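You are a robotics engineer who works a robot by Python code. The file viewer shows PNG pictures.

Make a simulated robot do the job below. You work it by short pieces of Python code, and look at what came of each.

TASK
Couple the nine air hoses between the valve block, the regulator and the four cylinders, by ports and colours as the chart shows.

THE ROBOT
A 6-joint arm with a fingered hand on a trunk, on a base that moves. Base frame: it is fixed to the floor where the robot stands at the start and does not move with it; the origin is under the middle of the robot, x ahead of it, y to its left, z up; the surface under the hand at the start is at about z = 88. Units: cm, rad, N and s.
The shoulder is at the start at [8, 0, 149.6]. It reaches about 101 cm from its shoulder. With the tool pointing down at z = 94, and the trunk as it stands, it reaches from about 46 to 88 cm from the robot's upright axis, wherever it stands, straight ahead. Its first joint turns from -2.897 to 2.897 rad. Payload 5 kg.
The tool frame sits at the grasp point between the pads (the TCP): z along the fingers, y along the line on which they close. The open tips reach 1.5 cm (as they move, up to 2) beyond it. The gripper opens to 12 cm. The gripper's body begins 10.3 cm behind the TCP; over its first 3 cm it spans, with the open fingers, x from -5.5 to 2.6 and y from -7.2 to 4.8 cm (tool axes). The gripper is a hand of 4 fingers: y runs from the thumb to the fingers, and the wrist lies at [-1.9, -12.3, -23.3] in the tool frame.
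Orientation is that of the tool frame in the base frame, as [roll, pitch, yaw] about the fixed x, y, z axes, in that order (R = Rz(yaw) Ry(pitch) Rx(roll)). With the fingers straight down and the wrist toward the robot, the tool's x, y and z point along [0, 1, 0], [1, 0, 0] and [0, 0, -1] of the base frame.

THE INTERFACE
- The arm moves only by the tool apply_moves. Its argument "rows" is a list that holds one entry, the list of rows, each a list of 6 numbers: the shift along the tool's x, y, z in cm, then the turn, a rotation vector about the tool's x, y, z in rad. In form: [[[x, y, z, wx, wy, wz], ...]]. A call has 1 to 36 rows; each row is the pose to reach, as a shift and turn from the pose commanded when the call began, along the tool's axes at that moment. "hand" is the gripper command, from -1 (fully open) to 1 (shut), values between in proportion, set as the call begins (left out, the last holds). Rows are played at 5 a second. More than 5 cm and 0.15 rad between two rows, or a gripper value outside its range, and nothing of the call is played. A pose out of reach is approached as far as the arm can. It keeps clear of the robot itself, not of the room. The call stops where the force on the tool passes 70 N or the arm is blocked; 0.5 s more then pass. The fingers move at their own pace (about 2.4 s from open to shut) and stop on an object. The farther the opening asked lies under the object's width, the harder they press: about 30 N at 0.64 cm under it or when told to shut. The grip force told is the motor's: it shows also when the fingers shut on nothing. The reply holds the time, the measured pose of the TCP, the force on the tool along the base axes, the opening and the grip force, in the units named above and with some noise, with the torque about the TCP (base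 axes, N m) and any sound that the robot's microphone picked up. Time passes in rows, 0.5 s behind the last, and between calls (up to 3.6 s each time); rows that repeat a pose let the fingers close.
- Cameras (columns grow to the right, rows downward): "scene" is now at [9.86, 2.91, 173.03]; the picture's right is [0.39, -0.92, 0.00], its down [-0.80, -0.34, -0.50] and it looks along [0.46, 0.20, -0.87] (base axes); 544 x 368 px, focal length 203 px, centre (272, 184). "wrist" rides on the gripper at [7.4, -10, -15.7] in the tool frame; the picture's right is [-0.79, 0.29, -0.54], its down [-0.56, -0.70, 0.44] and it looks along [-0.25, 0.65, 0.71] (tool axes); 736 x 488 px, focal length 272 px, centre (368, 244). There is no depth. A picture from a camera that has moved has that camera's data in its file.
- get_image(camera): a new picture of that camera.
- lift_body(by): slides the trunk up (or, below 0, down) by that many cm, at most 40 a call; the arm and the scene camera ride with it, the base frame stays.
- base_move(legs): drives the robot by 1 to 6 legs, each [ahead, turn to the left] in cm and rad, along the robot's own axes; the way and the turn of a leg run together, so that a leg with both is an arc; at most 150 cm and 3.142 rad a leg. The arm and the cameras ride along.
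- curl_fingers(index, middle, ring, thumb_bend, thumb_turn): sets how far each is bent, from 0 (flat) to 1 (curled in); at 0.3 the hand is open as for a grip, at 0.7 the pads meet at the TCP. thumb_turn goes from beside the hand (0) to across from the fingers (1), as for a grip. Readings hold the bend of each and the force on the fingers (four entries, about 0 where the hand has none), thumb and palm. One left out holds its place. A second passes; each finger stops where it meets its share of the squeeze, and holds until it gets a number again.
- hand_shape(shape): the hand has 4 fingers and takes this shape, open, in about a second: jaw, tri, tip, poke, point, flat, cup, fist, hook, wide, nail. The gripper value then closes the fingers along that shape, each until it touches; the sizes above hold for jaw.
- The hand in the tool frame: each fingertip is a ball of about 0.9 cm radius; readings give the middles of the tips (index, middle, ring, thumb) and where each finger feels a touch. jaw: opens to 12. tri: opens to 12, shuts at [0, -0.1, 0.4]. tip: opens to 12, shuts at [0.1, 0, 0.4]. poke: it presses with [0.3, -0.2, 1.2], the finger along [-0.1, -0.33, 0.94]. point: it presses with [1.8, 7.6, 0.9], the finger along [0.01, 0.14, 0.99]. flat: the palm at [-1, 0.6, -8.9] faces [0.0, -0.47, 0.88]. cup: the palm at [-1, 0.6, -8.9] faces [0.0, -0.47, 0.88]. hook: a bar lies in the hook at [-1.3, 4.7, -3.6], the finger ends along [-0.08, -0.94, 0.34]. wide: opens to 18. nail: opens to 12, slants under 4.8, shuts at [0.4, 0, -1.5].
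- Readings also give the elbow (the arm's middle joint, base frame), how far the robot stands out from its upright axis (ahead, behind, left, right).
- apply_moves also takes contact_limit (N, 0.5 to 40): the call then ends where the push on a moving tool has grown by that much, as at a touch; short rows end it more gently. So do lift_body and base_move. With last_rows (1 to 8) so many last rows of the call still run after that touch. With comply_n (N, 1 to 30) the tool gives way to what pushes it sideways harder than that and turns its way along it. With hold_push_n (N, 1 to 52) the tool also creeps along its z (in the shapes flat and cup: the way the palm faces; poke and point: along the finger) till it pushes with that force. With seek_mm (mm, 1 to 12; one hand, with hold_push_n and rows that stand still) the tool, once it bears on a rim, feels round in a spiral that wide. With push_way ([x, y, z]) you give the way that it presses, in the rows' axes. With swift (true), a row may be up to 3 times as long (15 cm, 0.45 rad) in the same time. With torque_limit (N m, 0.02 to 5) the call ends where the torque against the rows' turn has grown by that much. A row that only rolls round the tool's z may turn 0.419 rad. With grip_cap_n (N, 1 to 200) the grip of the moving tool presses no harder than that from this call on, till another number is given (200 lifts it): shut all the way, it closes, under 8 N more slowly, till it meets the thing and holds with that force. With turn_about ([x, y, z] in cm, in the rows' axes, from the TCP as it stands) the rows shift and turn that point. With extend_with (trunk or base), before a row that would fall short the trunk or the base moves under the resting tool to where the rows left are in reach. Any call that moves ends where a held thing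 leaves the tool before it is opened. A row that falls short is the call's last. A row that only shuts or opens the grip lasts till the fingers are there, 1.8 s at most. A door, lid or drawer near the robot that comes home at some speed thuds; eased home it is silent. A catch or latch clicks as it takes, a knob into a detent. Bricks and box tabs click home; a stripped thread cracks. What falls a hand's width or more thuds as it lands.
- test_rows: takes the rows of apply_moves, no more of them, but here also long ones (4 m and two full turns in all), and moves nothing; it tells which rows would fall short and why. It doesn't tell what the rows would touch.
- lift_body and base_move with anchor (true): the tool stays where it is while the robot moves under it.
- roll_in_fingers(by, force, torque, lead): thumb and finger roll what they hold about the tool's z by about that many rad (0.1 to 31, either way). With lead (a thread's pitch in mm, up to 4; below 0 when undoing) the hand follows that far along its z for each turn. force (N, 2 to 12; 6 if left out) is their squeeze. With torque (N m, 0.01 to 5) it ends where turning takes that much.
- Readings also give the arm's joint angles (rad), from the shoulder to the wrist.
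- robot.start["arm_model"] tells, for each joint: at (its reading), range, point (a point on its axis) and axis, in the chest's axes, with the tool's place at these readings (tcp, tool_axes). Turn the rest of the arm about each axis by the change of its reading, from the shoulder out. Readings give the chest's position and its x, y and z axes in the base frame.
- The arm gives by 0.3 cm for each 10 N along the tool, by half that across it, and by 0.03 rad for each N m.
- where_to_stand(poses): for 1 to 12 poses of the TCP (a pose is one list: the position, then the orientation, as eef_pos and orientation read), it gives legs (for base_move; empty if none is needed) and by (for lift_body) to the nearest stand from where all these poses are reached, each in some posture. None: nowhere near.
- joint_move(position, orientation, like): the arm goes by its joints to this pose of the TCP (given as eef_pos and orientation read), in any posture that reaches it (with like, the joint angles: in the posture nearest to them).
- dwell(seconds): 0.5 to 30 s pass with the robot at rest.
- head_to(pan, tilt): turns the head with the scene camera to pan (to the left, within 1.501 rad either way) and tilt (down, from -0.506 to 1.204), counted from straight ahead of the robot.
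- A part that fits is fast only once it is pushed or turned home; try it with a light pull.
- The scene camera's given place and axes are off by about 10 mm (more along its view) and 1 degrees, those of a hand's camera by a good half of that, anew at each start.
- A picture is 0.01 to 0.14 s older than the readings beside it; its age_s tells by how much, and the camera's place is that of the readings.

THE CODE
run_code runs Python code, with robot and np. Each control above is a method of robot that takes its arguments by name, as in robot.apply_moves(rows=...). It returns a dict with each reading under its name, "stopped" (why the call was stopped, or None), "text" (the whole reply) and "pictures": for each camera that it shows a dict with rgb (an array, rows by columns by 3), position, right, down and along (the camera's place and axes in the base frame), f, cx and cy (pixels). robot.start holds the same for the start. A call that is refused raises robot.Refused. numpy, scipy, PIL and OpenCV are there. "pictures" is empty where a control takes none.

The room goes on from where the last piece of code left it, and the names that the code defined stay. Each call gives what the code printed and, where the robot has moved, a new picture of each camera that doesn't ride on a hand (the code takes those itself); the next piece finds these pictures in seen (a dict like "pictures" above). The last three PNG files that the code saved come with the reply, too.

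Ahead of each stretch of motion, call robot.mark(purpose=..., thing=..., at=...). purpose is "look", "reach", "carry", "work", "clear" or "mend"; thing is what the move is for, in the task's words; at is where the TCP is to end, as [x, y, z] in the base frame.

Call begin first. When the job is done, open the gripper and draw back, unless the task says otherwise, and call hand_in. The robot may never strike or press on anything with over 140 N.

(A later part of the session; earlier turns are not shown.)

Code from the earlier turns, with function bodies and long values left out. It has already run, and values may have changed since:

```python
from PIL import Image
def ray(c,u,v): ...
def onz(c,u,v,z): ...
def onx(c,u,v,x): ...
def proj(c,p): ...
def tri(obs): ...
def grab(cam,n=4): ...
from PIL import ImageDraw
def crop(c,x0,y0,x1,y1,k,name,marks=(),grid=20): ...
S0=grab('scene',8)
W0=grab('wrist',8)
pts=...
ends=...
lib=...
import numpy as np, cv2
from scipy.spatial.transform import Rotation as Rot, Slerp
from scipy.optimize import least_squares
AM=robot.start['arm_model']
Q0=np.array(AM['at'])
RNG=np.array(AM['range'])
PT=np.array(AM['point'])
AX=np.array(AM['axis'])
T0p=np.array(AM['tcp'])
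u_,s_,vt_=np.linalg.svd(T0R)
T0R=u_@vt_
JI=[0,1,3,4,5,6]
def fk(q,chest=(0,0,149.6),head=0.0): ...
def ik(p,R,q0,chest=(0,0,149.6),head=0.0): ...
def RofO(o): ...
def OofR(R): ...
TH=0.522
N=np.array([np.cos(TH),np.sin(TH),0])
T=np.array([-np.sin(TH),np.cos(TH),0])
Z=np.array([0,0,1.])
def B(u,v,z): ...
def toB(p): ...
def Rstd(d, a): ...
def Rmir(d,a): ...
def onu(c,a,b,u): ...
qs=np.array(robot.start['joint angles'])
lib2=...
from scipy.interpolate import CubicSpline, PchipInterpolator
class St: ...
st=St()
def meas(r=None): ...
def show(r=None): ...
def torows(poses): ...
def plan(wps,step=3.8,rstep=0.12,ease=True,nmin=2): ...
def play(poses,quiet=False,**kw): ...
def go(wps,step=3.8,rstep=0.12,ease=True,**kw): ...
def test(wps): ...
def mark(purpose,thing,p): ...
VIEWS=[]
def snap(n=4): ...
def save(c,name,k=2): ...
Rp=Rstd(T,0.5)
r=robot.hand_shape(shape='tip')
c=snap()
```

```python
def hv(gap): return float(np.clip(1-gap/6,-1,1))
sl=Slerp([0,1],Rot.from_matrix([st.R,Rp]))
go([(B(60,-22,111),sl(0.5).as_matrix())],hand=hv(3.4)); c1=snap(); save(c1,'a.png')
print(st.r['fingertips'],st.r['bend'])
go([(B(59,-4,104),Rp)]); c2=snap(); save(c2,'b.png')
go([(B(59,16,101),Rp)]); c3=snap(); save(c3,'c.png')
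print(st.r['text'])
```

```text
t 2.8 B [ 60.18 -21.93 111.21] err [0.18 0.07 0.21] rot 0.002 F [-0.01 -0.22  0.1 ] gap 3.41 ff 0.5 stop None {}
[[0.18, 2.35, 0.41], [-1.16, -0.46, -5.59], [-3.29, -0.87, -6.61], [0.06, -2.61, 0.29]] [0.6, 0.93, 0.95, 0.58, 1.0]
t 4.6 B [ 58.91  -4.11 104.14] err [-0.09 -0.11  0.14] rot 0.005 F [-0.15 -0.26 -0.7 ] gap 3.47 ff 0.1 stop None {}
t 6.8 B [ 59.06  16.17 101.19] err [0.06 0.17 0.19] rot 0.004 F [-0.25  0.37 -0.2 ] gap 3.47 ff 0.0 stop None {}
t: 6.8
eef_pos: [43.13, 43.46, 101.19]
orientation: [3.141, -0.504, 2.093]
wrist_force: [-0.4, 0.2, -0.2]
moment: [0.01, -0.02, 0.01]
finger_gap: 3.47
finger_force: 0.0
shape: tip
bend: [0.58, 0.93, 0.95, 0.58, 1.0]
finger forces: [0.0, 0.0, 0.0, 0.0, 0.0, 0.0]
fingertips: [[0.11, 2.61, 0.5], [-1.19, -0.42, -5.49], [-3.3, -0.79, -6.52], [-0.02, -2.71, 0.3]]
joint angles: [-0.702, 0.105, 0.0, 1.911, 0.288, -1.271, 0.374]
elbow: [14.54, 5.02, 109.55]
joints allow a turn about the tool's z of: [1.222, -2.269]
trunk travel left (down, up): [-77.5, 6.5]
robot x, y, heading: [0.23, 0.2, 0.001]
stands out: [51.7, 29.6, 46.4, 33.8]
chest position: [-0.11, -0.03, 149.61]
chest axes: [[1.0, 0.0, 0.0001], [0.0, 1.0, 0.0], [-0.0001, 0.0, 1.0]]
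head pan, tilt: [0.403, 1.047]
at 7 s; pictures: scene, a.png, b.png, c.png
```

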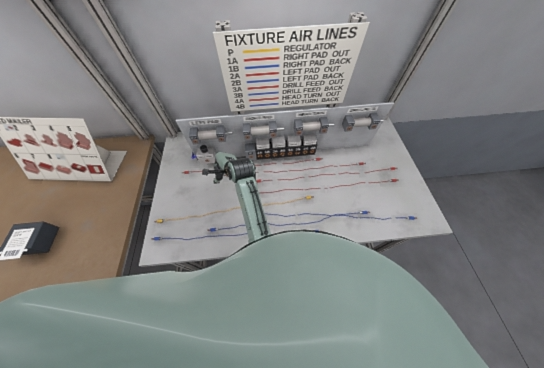

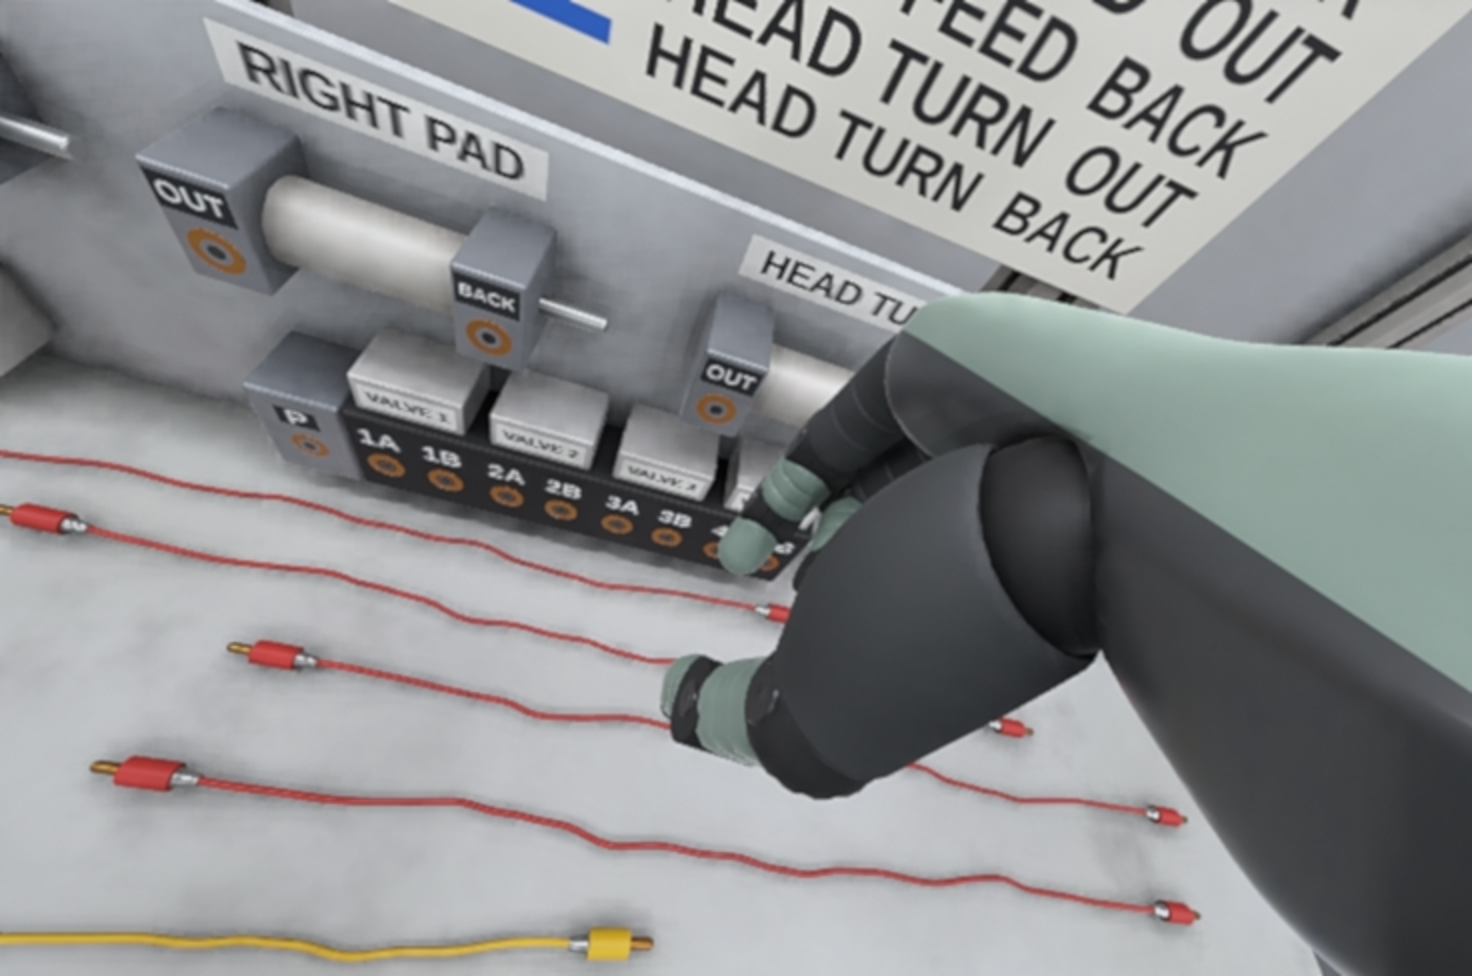

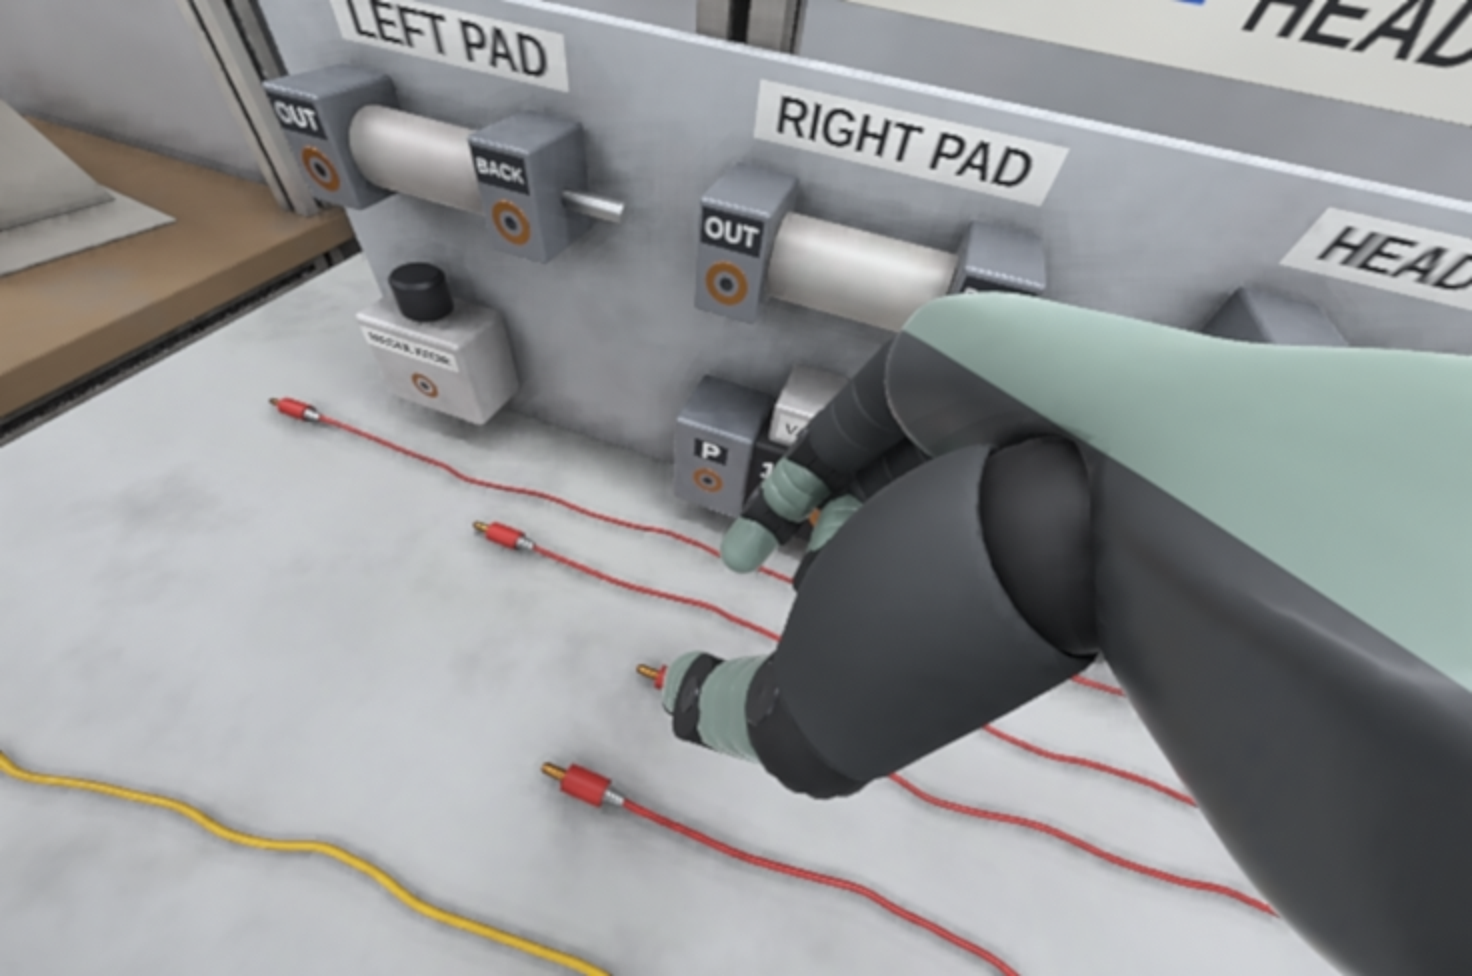

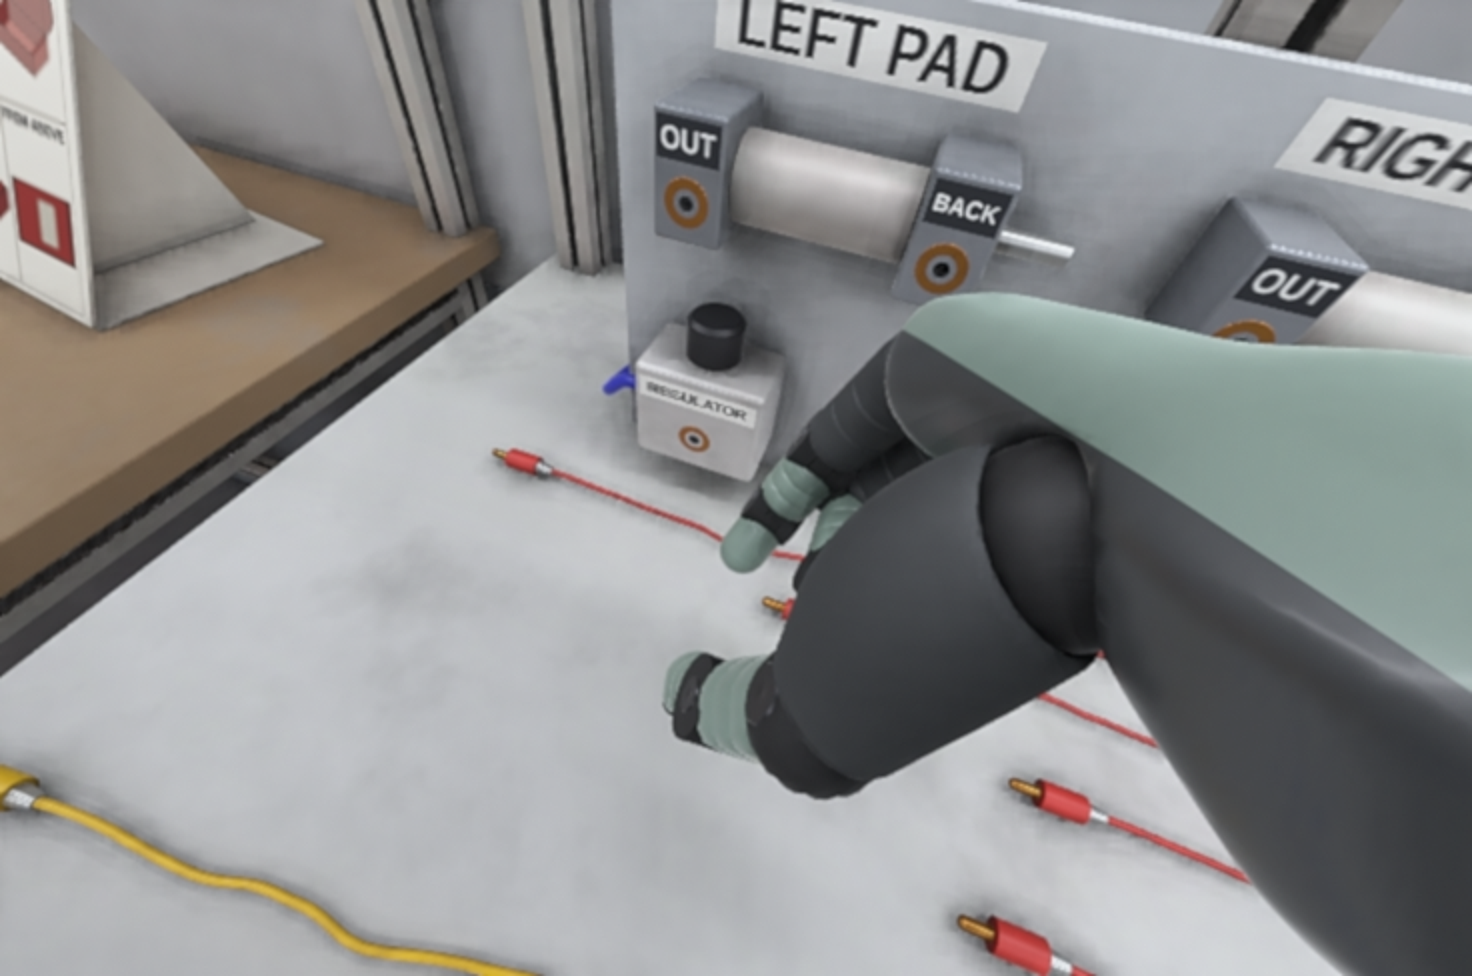

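```python
S1=grab('scene',10)
crop(S1,135,140,460,270,5,'b.png')
crop(S1,215,20,400,140,8,'c.png')
def ring(c,u,v,rad=14,k=6):
    x0=int(round(u))-rad; y0=int(round(v))-rad
    sub=c['rgb'][max(y0,0):y0+2*rad+1,max(x0,0):x0+2*rad+1].astype(np.float32); x0=max(x0,0); y0=max(y0,0)
    o=cv2.resize(sub[...,0]-sub[...,2],None,fx=k,fy=k,interpolation=cv2.INTER_CUBIC)
    bg=np.percentile(o,15); m=(o>bg+(np.percentile(o,99)-bg)*0.45).astype(np.uint8)
    cs,_=cv2.findContours(m,cv2.RETR_EXTERNAL,cv2.CHAIN_APPROX_NONE)
    cs=[cv2.convexHull(x) for x in cs if len(x)>20]
    best=None
    for x in cs:
        M=cv2.moments(x); 
        if M['m00']<10*k*k/4: continue
        cu=(M['m10']/M['m00']+.5)/k-.5+x0; cv_=(M['m01']/M['m00']+.5)/k-.5+y0
        d=np.hypot(cu-u,cv_-v)
        if best is None or d<best[0]: best=(d,cu,cv_,np.sqrt(M['m00']/np.pi)/k)
    return best[1:]
g={0:{'HTo':(156,248),'HTb':(271.5,263),'DFo':(352.5,273),'4B':(223.5,294.6),'4A':(195.7,293),'3B':(162.4,291),'3A':(128,288.8),'2B':(86,286.5),'2A':(42.5,284)},
2:{'RPo':(108,126),'RPb':(244,168.5),'HTo':(358,204.5),'P':(154.5,222.5),'1A':(193,232),'1B':(222.5,239.5),'2A':(253.5,247.5),'2B':(280.5,254.5),'3A':(308.5,261.5),'3B':(333,268)},
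3:{'LPo':(160,84.5),'LPb':(255,110.5),'RPo':(362.5,141.5),'REG':(212,192),'P':(353.5,240)},
4:{'LPo':(342.5,101),'LPb':(470.5,134.5),'REG':(346.5,219)}}
OBS=[]
for i,d in g.items():
    for k,(u,v) in d.items():
        a=ring(VIEWS[i],u,v,18 if k[0] in 'HLRD' else 16); OBS.append((i,k,a[0],a[1])); print(i,k,np.array(a),np.array(a[:2])-[u,v])
for c in VIEWS:
    print(c['tR'].T@(c['position']-c['tp']), (c['tR'].T@np.c_[c['right'],c['down'],c['along']]).T.ravel().round(4).tolist())
```

```text
0 HTo [156.07 248.05   7.78] [0.07 0.05]
0 HTb [272.01 262.95   6.09] [ 0.51 -0.05]
0 DFo [352.66 273.35   5.02] [0.16 0.35]
0 4B [224.08 295.13   5.  ] [0.58 0.53]
0 4A [196.29 293.33   5.36] [0.59 0.33]
0 3B [162.76 291.24   5.67] [0.36 0.24]
0 3A [128.4  289.22   6.1 ] [0.4  0.42]
0 2B [ 86.58 286.62   6.62] [0.58 0.12]
0 2A [ 42.99 283.99   7.23] [ 0.49 -0.01]
2 RPo [107.71 125.18  11.22] [-0.29 -0.82]
2 RPb [243.98 168.24   9.75] [-0.02 -0.26]
2 HTo [357.63 204.05   8.62] [-0.37 -0.45]
2 P [154.52 222.06   6.56] [ 0.02 -0.44]
2 1A [192.8  231.93   6.92] [-0.2  -0.07]
2 1B [222.44 239.5    6.67] [-0.06 -0.  ]
2 2A [253.02 247.36   6.46] [-0.48 -0.14]
2 2B [280.07 254.29   6.25] [-0.43 -0.21]
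2 3A [308.09 261.59   6.13] [-0.41  0.09]
2 3B [332.91 267.94   5.98] [-0.09 -0.06]
3 LPo [159.79  83.83   8.99] [-0.21 -0.67]
3 LPb [255.13 110.76   9.81] [0.13 0.26]
3 RPo [362.85 141.17  10.64] [ 0.35 -0.33]
3 REG [212.05 192.17   5.88] [0.05 0.17]
3 P [353.45 239.57   6.64] [-0.05 -0.43]
4 LPo [342.74 100.8   11.85] [ 0.24 -0.2 ]
4 LPb [470.49 133.73  13.04] [-0.01 -0.77]
4 REG [346.66 218.96   7.02] [ 0.16 -0.04]
[  7.57 -10.05 -15.79] [-0.7894, 0.289, -0.5416, -0.5601, -0.7001, 0.4427, -0.2512, 0.6529, 0.7145]
[  7.57 -10.05 -15.78] [-0.7894, 0.2884, -0.5418, -0.5598, -0.7002, 0.4429, -0.2517, 0.6531, 0.7142]
[  7.62 -10.03 -15.68] [-0.7894, 0.2879, -0.5422, -0.5598, -0.7005, 0.4428, -0.2523, 0.653, 0.7142]
[  7.61  -9.9  -15.65] [-0.7894, 0.2871, -0.5426, -0.5592, -0.7007, 0.4428, -0.2531, 0.653, 0.7138]
[  7.52 -10.   -15.58] [-0.7887, 0.2901, -0.5419, -0.5609, -0.7003, 0.4415, -0.2514, 0.6523, 0.715]
at 7 s; pictures: b.png, c.png
```

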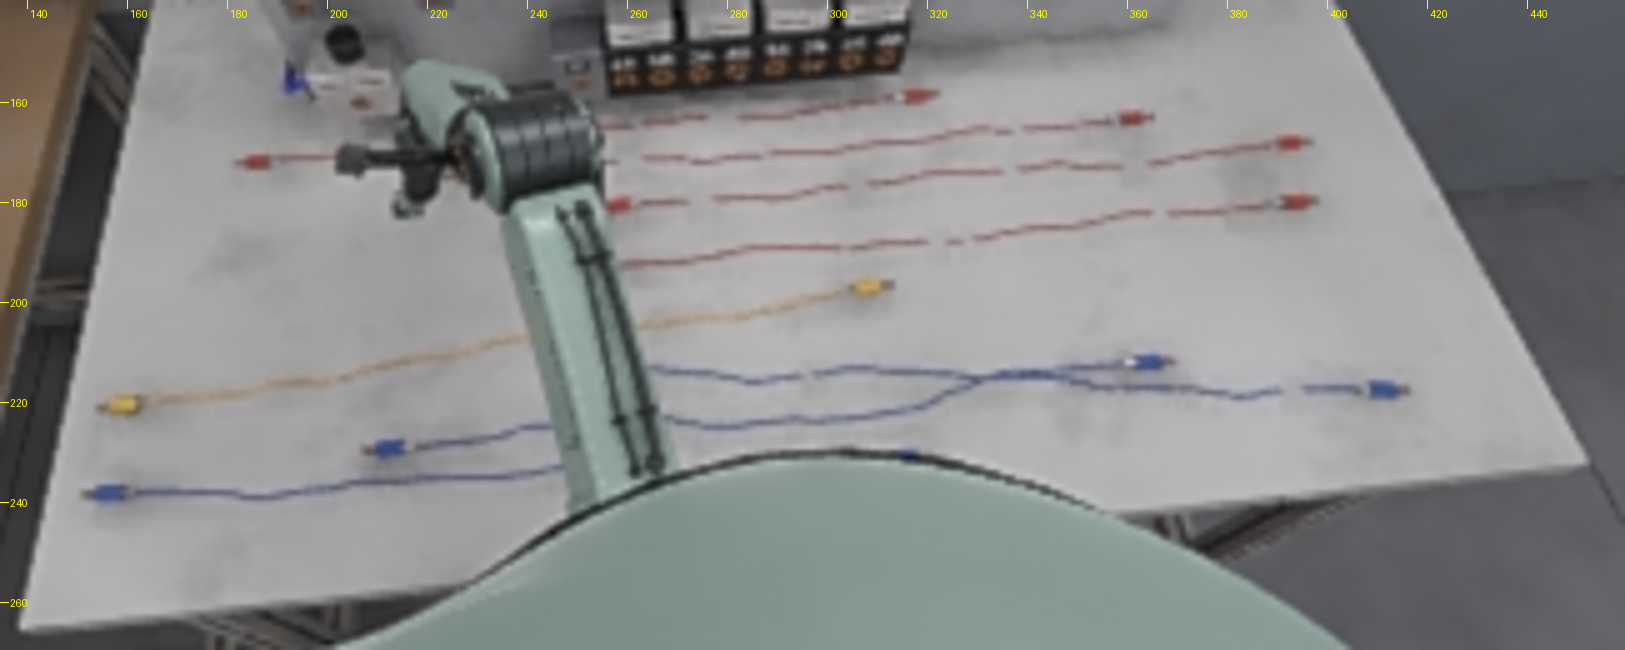

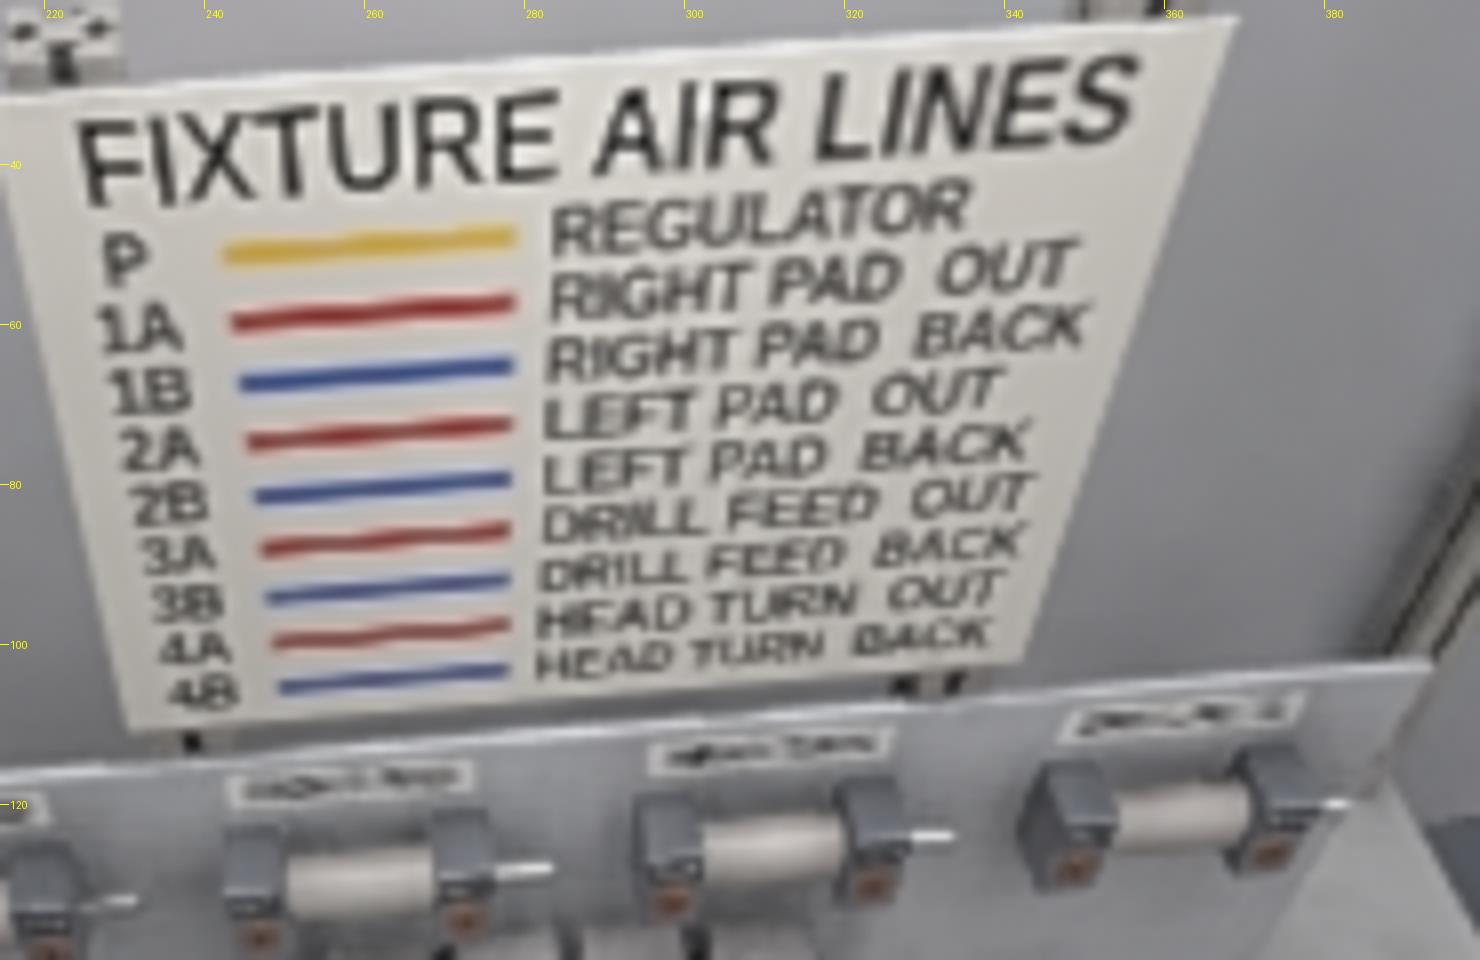

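```python
def tiles(items,name,rad=32,k=8,cols=3):
    ims=[]
    for c,u,v,*m in items:
        x0=int(u)-rad;y0=int(v)-int(rad*.7)
        crop(c,x0,y0,x0+2*rad,y0+int(1.4*rad),k,'t.png',marks=m[0] if m else (),grid=10); ims.append(Image.open('t.png').copy())
    w,h=ims[0].size; rows=(len(ims)+cols-1)//cols
    I=Image.new('RGB',(w*cols,h*rows))
    for i,x in enumerate(ims): I.paste(x,((i%cols)*w,(i//cols)*h))
    I.save(name)
import os
tiles([(c1,72,386),(c2,292,392),(c3,510,472),(c1,137,327),(c3,530,400),(c2,252,268),(c2,147,204),(c3,261,230),(c3,372,270)],'a.png'); os.remove('t.png')
```

```text
at 7 s; pictures: a.png
```

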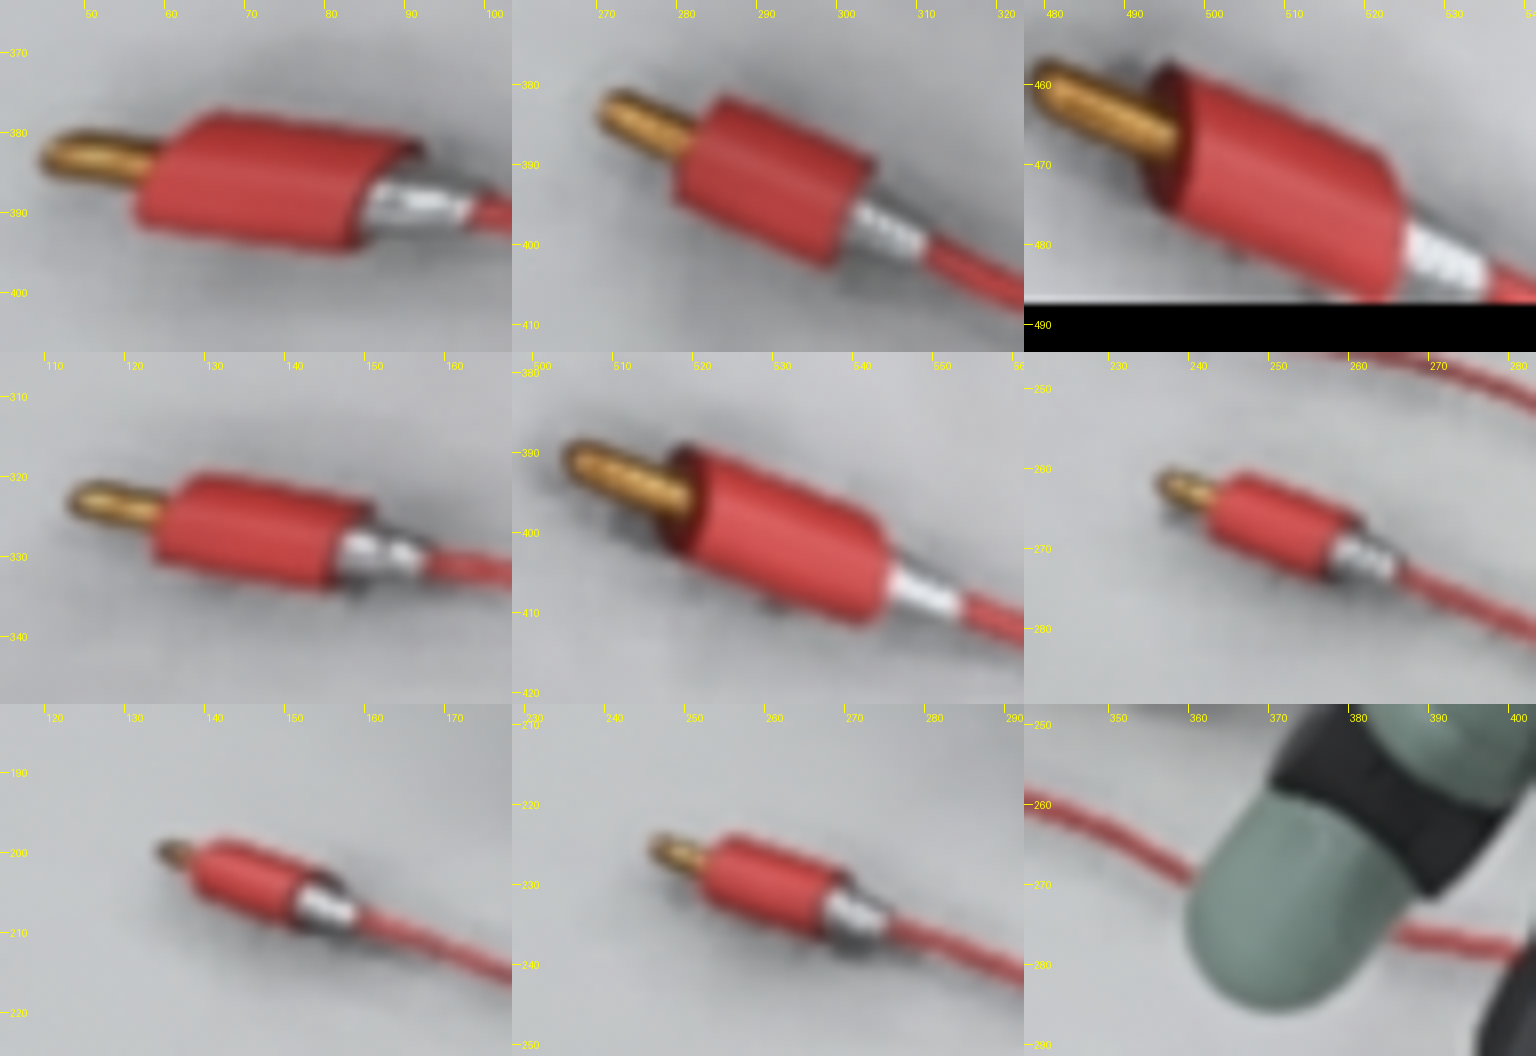

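```python
OBS+=[(2,'r4t',47.8,382.8),(2,'r4j',98,390),(3,'r4t',272.8,383.3),(3,'r4j',310.8,400.5),(4,'r4t',482,460.2),(4,'r4j',535,484),
(2,'r3t',115.5,322.8),(2,'r3j',157.5,330.5),(4,'r3t',506.7,391),(4,'r3j',553.5,409.3),(3,'r1t',136,199.7),(3,'r1j',159,207.8),(4,'r1t',247.8,225.7),(4,'r1j',275,234.7)]
# reported camera in the tool frame
CP=np.array([7.57,-10.05,-15.78]); CR=np.array([[-0.7894,0.2887,-0.5417],[-0.56,-0.7001,0.4428],[-0.2514,0.653,0.7144]]).T
u_,s_,vt_=np.linalg.svd(CR); CR=u_@vt_
def camR(c):
    M=np.c_[c['right'],c['down'],c['along']]; u_,s_,vt_=np.linalg.svd(M); return u_@vt_
def toolof(c):
    R=camR(c)@CR.T; return np.array(c['position'])-R@CP,R
def fixcam(c,X,d=None):
    R=camR(c); p=np.array(c['position'])+R@X[:3]; R=R@Rot.from_rotvec(X[3:6]).as_matrix()
    if d is not None: p=p+d[:3]; R=R@Rot.from_rotvec(d[3:]).as_matrix()
    o=dict(c); o.update(position=p,right=R[:,0],down=R[:,1],along=R[:,2],f=c['f']*(1+X[6])); return o
def toolcam(X): return fixcam(dict(position=CP,right=CR[:,0],down=CR[:,1],along=CR[:,2],f=271.7,cx=368.,cy=244.),X)
VAL=['P','1A','1B','2A','2B','3A','3B','4A','4B']; CYL=['LPo','LPb','RPo','RPb','HTo','HTb','DFo','DFb']
TOOLOBS=[((0.13,2.58,0.48),(371,274.5),0.8)]
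def BA(verbose=True,extra=None,half=0.5):
    names=sorted({o[1] for o in OBS}); vi=sorted({o[0] for o in OBS})
    P0={}
    for n in names:
        ob=[(VIEWS[i],u,v) for i,k,u,v in OBS if k==n]
        P0[n]=tri(ob)[0] if len(ob)>1 else onu(*ob[0],72)
    x0=np.r_[np.zeros(7),[TH,72,72,95,108],np.concatenate([P0[n] for n in names]),np.zeros(6*len(vi))]
    def un(x):
        return x[:7],x[7:12],dict(zip(names,x[12:12+3*len(names)].reshape(-1,3))),dict(zip(vi,x[12+3*len(names):].reshape(-1,6)))
    def f(x):
        X,G,P,D=un(x); cs={i:fixcam(VIEWS[i],X,D[i]) for i in vi}; r=[]
        for i,k,u,v in OBS: r+=list((proj(cs[i],P[k])-[u+half,v+half])/(0.25 if k in VAL+CYL+['REG'] else 0.6))
        tc=toolcam(X)
        for p,uv,s in TOOLOBS: r+=list((proj(tc,p)-np.array(uv)-half)/s)
        r+=list(X[:3]/0.4)+list(X[3:6]/0.008)+[X[6]/0.003]
        for i in vi: r+=list(D[i][:3]/0.04)+list(D[i][3:]/0.0012)
        n=np.array([np.cos(G[0]),np.sin(G[0]),0])
        for k in names:
            if k in VAL[1:]: r+=[(P[k]@n-G[1])/0.01,(P[k][2]-G[3])/0.01]
            if k in CYL: r+=[(P[k]@n-G[2])/0.01,(P[k][2]-G[4])/0.01]
        if extra: r+=extra(X,G,P)
        return np.array(r)
    s=least_squares(f,x0,x_scale='jac'); X,G,P,D=un(s.x)
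    sd=np.sqrt(np.diag(np.linalg.inv(s.jac.T@s.jac)))
    if verbose:
        print('cost',2*s.cost,len(s.fun)-len(x0)); print('X',X[:3],X[3:].round(4).tolist(),'sd',sd[:3],sd[3:7].round(4).tolist()); print('G',G.round(4).tolist(),sd[7:12].round(3).tolist())
        n=np.array([np.cos(G[0]),np.sin(G[0]),0]); t=np.cross(Z,n)
        for j,k in enumerate(names): print(k,np.array([P[k]@n,P[k]@t,P[k][2]]),sd[12+3*j:15+3*j])
        for i in vi: print(i,D[i][:3],D[i][3:].round(4).tolist())
    return X,G,P
X,G,P=BA()
```

```text
cost 26.945352463118216 40
X [0.3  0.14 1.37] [-0.0026, 0.004, -0.0187, 0.0015] sd [0.06 0.09 0.2 ] [0.0035, 0.0018, 0.0018, 0.0027]
G [0.5001, 72.7576, 72.7619, 93.8981, 107.6166] [0.003, 0.182, 0.165, 0.295, 0.208]
1A [72.76 -1.84 93.9 ] [0.16 0.12 0.29]
1B [72.76 -5.43 93.9 ] [0.16 0.11 0.29]
2A [72.76 -9.32 93.9 ] [0.16 0.1  0.29]
2B [ 72.76 -12.91  93.9 ] [0.17 0.09 0.29]
3A [ 72.76 -16.8   93.9 ] [0.17 0.08 0.29]
3B [ 72.76 -20.39  93.9 ] [0.17 0.08 0.29]
4A [ 72.76 -24.3   93.9 ] [0.18 0.09 0.3 ]
4B [ 72.76 -27.89  93.9 ] [0.18 0.09 0.3 ]
DFo [ 72.76 -42.27 107.62] [0.16 0.13 0.21]
HTb [ 72.76 -30.9  107.62] [0.16 0.1  0.21]
HTo [ 72.76 -19.67 107.62] [0.16 0.07 0.21]
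LPb [ 72.76  14.03 107.62] [0.17 0.12 0.21]
LPo [ 72.76  25.19 107.61] [0.17 0.17 0.21]
P [72.83  2.63 93.8 ] [0.16 0.14 0.28]
REG [72.89 24.11 93.75] [0.16 0.18 0.26]
RPb [ 72.76  -8.4  107.62] [0.16 0.07 0.21]
RPo [ 72.76   2.77 107.62] [0.16 0.09 0.21]
r1j [70.55 33.44 88.96] [0.16 0.33 0.36]
r1t [70.46 37.57 89.05] [0.16 0.37 0.37]
r3j [61.44 -2.22 89.17] [0.13 0.09 0.26]
r3t [61.54  2.19 89.01] [0.13 0.1  0.26]
r4j [54.95  0.01 89.13] [0.11 0.09 0.24]
r4t [55.04  4.37 89.04] [0.11 0.1  0.24]
0 [ 0.01 -0.01  0.  ] [0.0001, 0.0003, 0.0003]
2 [ 0.   -0.01 -0.02] [-0.0009, 0.0005, -0.0004]
3 [-0.03  0.03  0.  ] [0.0003, -0.0012, -0.0005]
4 [ 0.02 -0.    0.02] [0.0006, 0.0003, 0.0002]
at 7 s; pictures: none, as the robot has not moved
```

```python
TH=0.5; N=np.array([np.cos(TH),np.sin(TH),0]); T=np.array([-np.sin(TH),np.cos(TH),0])
lib3 = r'''
from scipy.spatial import ConvexHull
HALF=0.5
def projs(c,Pn):
    q=np.asarray(Pn)-np.array(c['position']); z=q@np.array(c['along'])
    return np.c_[c['cx']+c['f']*(q@np.array(c['right']))/z-HALF, c['cy']+c['f']*(q@np.array(c['down']))/z-HALF]
ANG=np.linspace(0,2*np.pi,24,endpoint=False)
def rings(p,d,prof):
    a=np.cross(d,[0.3,0.2,0.93]); a/=np.linalg.norm(a); b=np.cross(d,a)
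    return np.concatenate([p+s*d+r*(np.outer(np.cos(ANG),a)+np.outer(np.sin(ANG),b)) for s,r in prof])
def soft(uv,G,w=0.45):
    h=ConvexHull(uv); sd=(G@h.equations[:,:2].T+h.equations[:,2]).max(1); return 1/(1+np.exp(np.clip(sd/w,-30,30)))
DIM=np.array([1.1,0.7,2.45,0.22,2.1,0.33])  # half barrel, barrel r, tip, stem r, junction, ferrule r
def parts(p,d,D=None):
    h,rb,tp,rs,jn,rf=DIM if D is None else D
    return (rings(p,d,[(-h,rb),(h,rb)]),rings(p,d,[(h,rs),(tp-rs,rs),(tp-rs*.3,rs*.71),(tp,rs*.1)]),rings(p,d,[(-jn,rf*.85),(-h,rf)]))
def model(c,p,d,G,D=None):
    b,s,f=[soft(projs(c,x),G) for x in parts(p,d,D)]
    if (np.array(c['position'])-p)@d<-(DIM[0]): b=b*(1-f)
    return b,s,f
def feat(rgb):
    a=rgb.astype(float); mx=a.max(2); mn=a.min(2); sat=(mx-mn)/(mx+25)
    t=np.clip((sat-0.10)/0.38,0,1)
    green=(a[...,1]>a[...,0]+7)&(a[...,1]>=a[...,2]+1)&(sat>0.07); dark=(mx<75)&(sat<0.2)
    occ=cv2.dilate((green|dark).astype(np.uint8),np.ones((3,3),np.uint8))>0
    return t,~occ
def roi(c,p,d,pad=5):
    uv=projs(c,np.concatenate(parts(p,d)))
    x0,y0=np.maximum(np.floor(uv.min(0)-pad).astype(int),0); x1,y1=np.minimum(np.ceil(uv.max(0)+pad).astype(int),[c['rgb'].shape[1]-1,c['rgb'].shape[0]-1])
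    xs,ys=np.meshgrid(np.arange(x0,x1+1),np.arange(y0,y1+1)); G=np.c_[xs.ravel(),ys.ravel()].astype(float)
    t,w=feat(c['rgb'][y0:y1+1,x0:x1+1]); near=soft(uv,G,1.0)>1/(1+np.exp(pad))
    k=near&w.ravel(); return G[k],t.ravel()[k]
def resid(c,p,d,G,t,D=None):
    b,s,f=model(c,p,d,G,D); h=soft(projs(c,rings(p,d,[(-(DIM if D is None else D)[4]-1.2,.2),(-(DIM if D is None else D)[4],.2)])),G)
    return 1-(1-b)*(1-s)*(1-h)-t
def dirof(yaw,pit=0): return np.cos(pit)*(np.cos(yaw)*N+np.sin(yaw)*T)+np.sin(pit)*Z
def overlay(c,p,d,rad=36,k=7,extra=()):
    u,v=projs(c,[p])[0]; x0=int(u)-rad; y0=int(v)-int(rad*.75)
    im=Image.fromarray(c['rgb']).crop((x0,y0,x0+2*rad,y0+int(1.5*rad))).resize((2*rad*k,int(1.5*rad)*k),Image.BICUBIC); dr=ImageDraw.Draw(im)
    for x in parts(p,d):
        uv=projs(c,x); h=ConvexHull(uv); q=(uv[h.vertices]-[x0,y0]+.5)*k; dr.line([tuple(a) for a in np.r_[q,q[:1]]],fill=(0,255,255))
    for e in extra:
        a=(projs(c,[e])[0]-[x0,y0]+.5)*k; dr.line([a[0]-6,a[1],a[0]+6,a[1]],fill=(255,0,255)); dr.line([a[0],a[1]-6,a[0],a[1]+6],fill=(255,0,255))
    return im
def sheet(ims,name,cols=3):
    w=max(i.size[0] for i in ims); h=max(i.size[1] for i in ims); cols=min(cols,len(ims)); I=Image.new('RGB',(w*cols,h*((len(ims)+cols-1)//cols)))
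    for i,x in enumerate(ims): I.paste(x,((i%cols)*w,(i//cols)*h))
    I.save(name)
'''
open('lib3.py','w').write(lib3); exec(lib3)
cs=[fixcam(c,X) for c in (c1,c2,c3)]
x=np.r_[toB(P['r4t'])-[0,2.25,0],np.pi/2,0,DIM]
for it in range(2):
    R_=[roi(c,B(*x[:3]),dirof(*x[3:5])) for c in cs]
    s=least_squares(lambda x:np.concatenate([resid(c,B(*x[:3]),dirof(*x[3:5]),*r,x[5:]) for c,r in zip(cs,R_)]),x,diff_step=None,x_scale=0.05,loss='soft_l1',f_scale=0.3); x=s.x; print(x,s.cost)
DIM=x[5:].copy()
sheet([overlay(c,B(*x[:3]),dirof(*x[3:5])) for c in cs],'a.png')
print('lever',[toB(tri([(fixcam(c3,X),*a),(S1,*b)])[0]) for a,b in [((303,194),(192.3,157.3)),((314,185),(192.5,152))]])
```

```text
[55.02  2.1  88.89  1.55 -0.04  1.07  0.66  2.47  0.25  2.26  0.49] 20.802535307580207
[55.02  2.1  88.89  1.55 -0.04  1.07  0.66  2.46  0.25  2.26  0.49] 20.85814446005569
lever [array([72.74, 29.88, 95.76]), array([78.82, 31.52, 92.44])]
at 7 s; pictures: a.png
```

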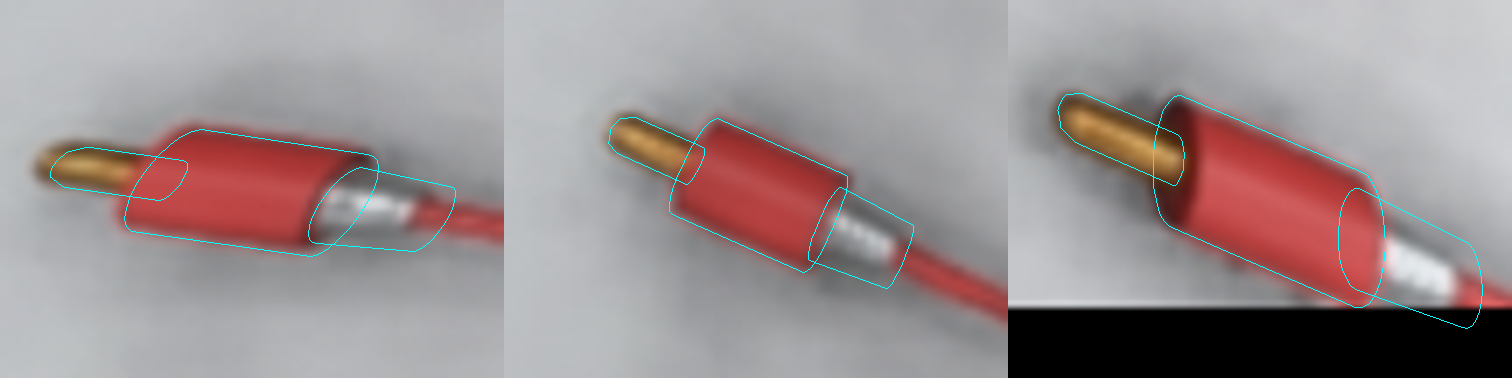

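```python
lib4 = r'''
PC=np.array([0.08,-0.04,0.4])
def fit_table(c,u,v,yaw,z=None,free_pitch=False):
    z=ZP if z is None else z
    x=np.array([u,v,yaw,0.0])
    for pad in (12,6,4):
        G,t=roi(c,B(x[0],x[1],z),dirof(x[2],x[3]),pad)
        s=least_squares(lambda y:np.r_[resid(c,B(y[0],y[1],z),dirof(y[2],y[3]),G,t),y[3]*(5 if free_pitch else 1000)],x,x_scale=0.05,loss='soft_l1',f_scale=0.3); x=s.x
    return B(x[0],x[1],z),dirof(x[2],x[3]),x,s.cost
def guess(c,tip,jn,z=None):
    z=ZP if z is None else z
    a=toB(onz(c,tip[0]+HALF,tip[1]+HALF,z)); b=toB(onz(c,jn[0]+HALF,jn[1]+HALF,z)); m=(a+b)/2
    return m[0],m[1],np.arctan2(a[1]-b[1],a[0]-b[0])
def tcp_for(pinch,R): return pinch-R@PC
def wc(n=4): return fixcam(snap(n),X)
'''
open('lib4.py','w').write(lib4); exec(lib4)
ZP=88.9; DIM=np.array([1.08,0.66,2.48,0.24,2.2,0.45])
cc=fixcam(c2,X); pp,dd,xx,co=fit_table(cc,*guess(cc,(238.3,262.2),(266,272.7))); print(xx,co)
A=0.6; Rg=Rstd(dd,A); pin=pp-0.2*dd+0.3*Z
mark('reach','left end of the second red hose',tcp_for(pin,Rg))
go([(tcp_for(pin+3.5*Z-0.8*dd,Rg),Rg)],hand=hv(3.0))
c=wc(); pp2,dd2,xx,co=fit_table(c,*xx[:3]); print(xx,co); save(c,'a.png'); sheet([overlay(cc,pp,dd),overlay(c,pp,dd),overlay(c,pp2,dd2)],'b.png'); print(st.r['fingertips'])
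```

```text
[66.59 14.38  1.55 -0.  ] 2.5452631123698475
t 8.3 B [66.49 13.21 93.07] err [-0.1   0.12  0.09] rot 0.004 F [-0.69 -0.42  0.2 ] gap 3.0 ff 0.1 stop None {}
[66.73 14.56  1.57 -0.  ] 7.968826166260014
[[0.09, 2.36, 0.52], [-1.19, -0.42, -5.49], [-3.3, -0.79, -6.52], [0.03, -2.44, 0.39]]
at 8 s; pictures: scene, a.png, b.png
```

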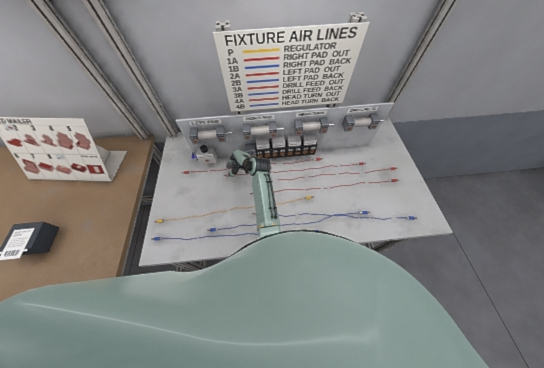

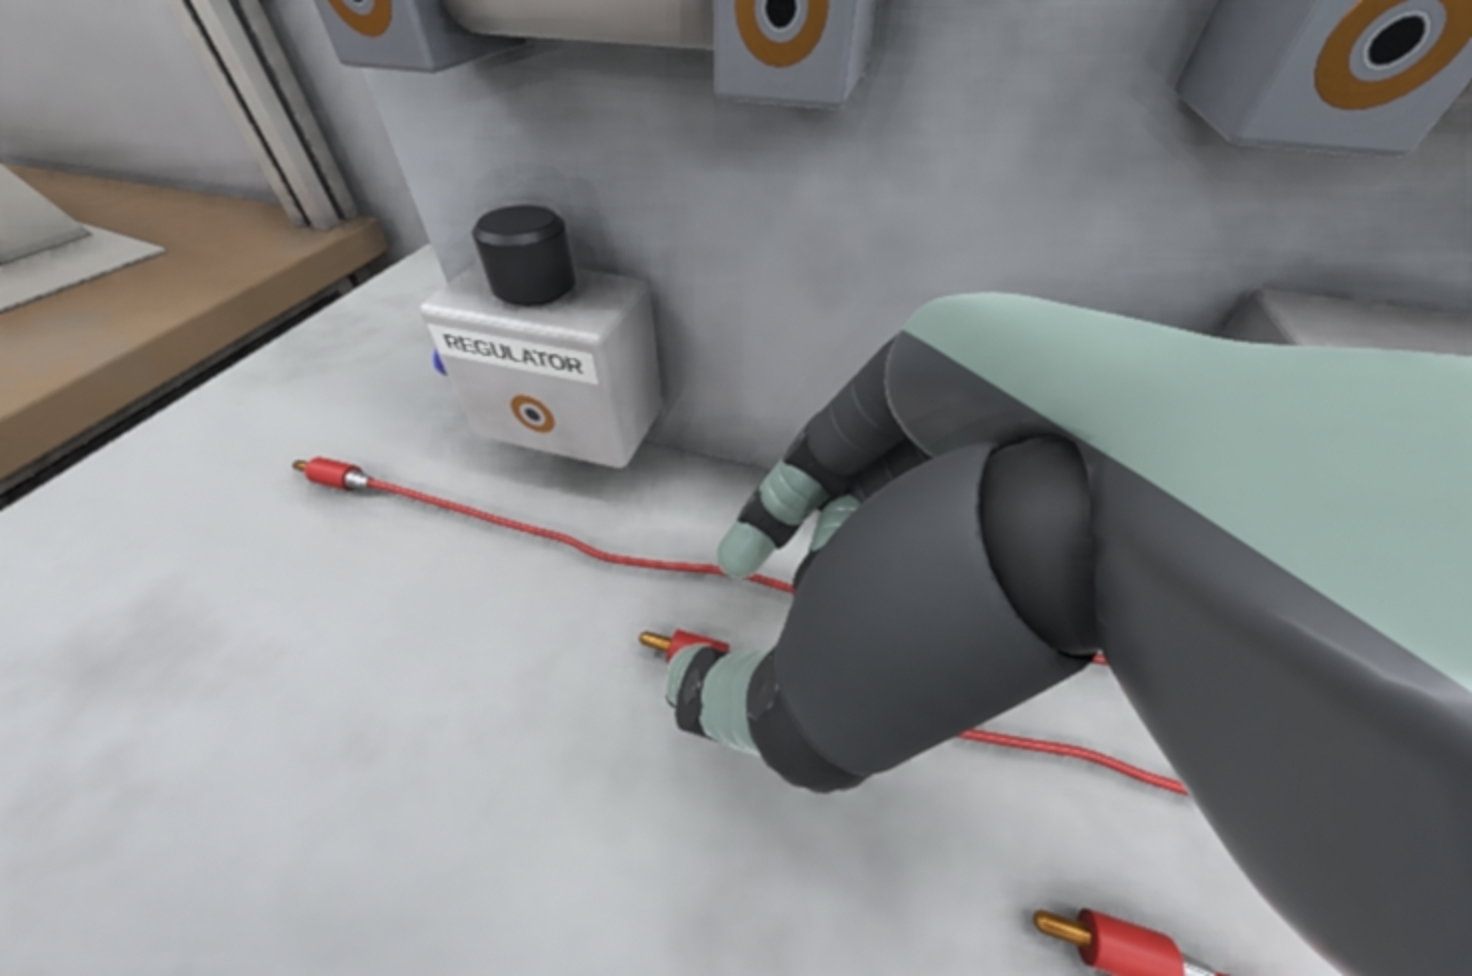

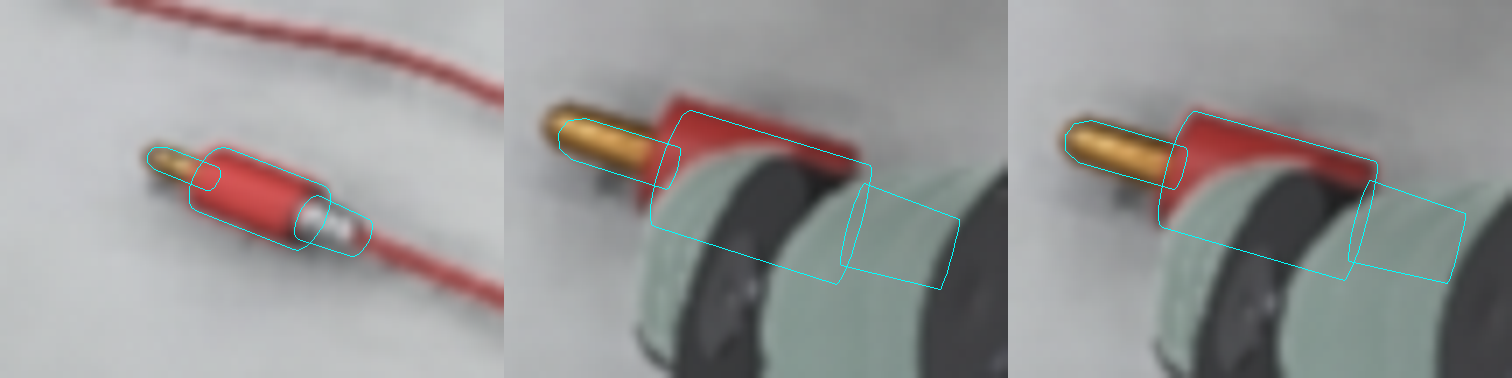

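```python
pp,dd=pp2,dd2; Rg=Rstd(dirof(1.56),A); pin=pp-0.2*dd; pin[2]=88.65
ps=plan([(tcp_for(pin+1.2*Z,Rg),Rg)],step=1.2,ease=False)
ps+=[(tcp_for(pin+h*Z,Rg),Rg) for h in np.arange(1.0,-0.01,-0.2)]
r=play(ps,contact_limit=3); print(r['text'])
p,R=meas(); print('pinch',toB(p+R@PC)); print([toB(p+R@np.array(t)) for t in r['fingertips']])
c=wc(); a,b,xx,co=fit_table(c,*xx[:3]); print(xx,co); save(c,'a.png'); sheet([overlay(c,pp,dd),overlay(c,a,b)],'b.png')
```

```text
t 11.0 B [66.79 14.07 89.59] err [0. 0. 0.] rot 0.000 F [ 0.13 -0.18  0.3 ] gap 3.01 ff 0.0 stop stopped in row 8: the force on the tool changed by as much as was asked; the commanded pose now lies on the row's line, as far along as the tool got {}
t: 11.0
eef_pos: [51.87, 44.37, 89.59]
orientation: [3.14, -0.601, 2.059]
wrist_force: [0.2, -0.1, 0.3]
moment: [0.02, 0.0, -0.03]
finger_gap: 3.01
finger_force: 0.0
shape: tip
bend: [0.6, 0.93, 0.95, 0.6, 1.0]
finger forces: [0.0, 0.0, 0.0, 0.1, 0.6, 0.0]
fingertips: [[0.09, 2.36, 0.52], [-1.19, -0.42, -5.49], [-3.3, -0.79, -6.52], [0.09, -2.48, 0.19]]
touch: [-, -, -, [-0.7, -2.71, 1.31]]
joint angles: [-0.571, 0.236, 0.0, 1.354, 0.534, -0.894, 0.105]
elbow: [19.36, 7.47, 110.96]
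joints allow a turn about the tool's z of: [2.094, -1.222]
trunk travel left (down, up): [-77.5, 6.5]
robot x, y, heading: [0.23, 0.2, 0.001]
stands out: [60.4, 29.6, 47.1, 33.8]
chest position: [-0.11, -0.04, 149.61]
chest axes: [[1.0, 0.0, 0.0], [0.0, 1.0, 0.0], [0.0, 0.0, 1.0]]
head pan, tilt: [0.403, 1.047]
stopped in row 8: the force on the tool changed by as much as was asked; the commanded pose now lies on the row's line, as far along as the tool got
pinch [66.76 14.36 89.31]
[array([69.16, 14.41, 89.22]), array([66.32,  9.99, 93.44]), array([65.92,  7.67, 93.1 ]), array([64.31, 14.28, 89.48])]
[66.61 14.43  1.57  0.  ] 2.1574385340212965
at 11 s; pictures: scene, a.png, b.png
```

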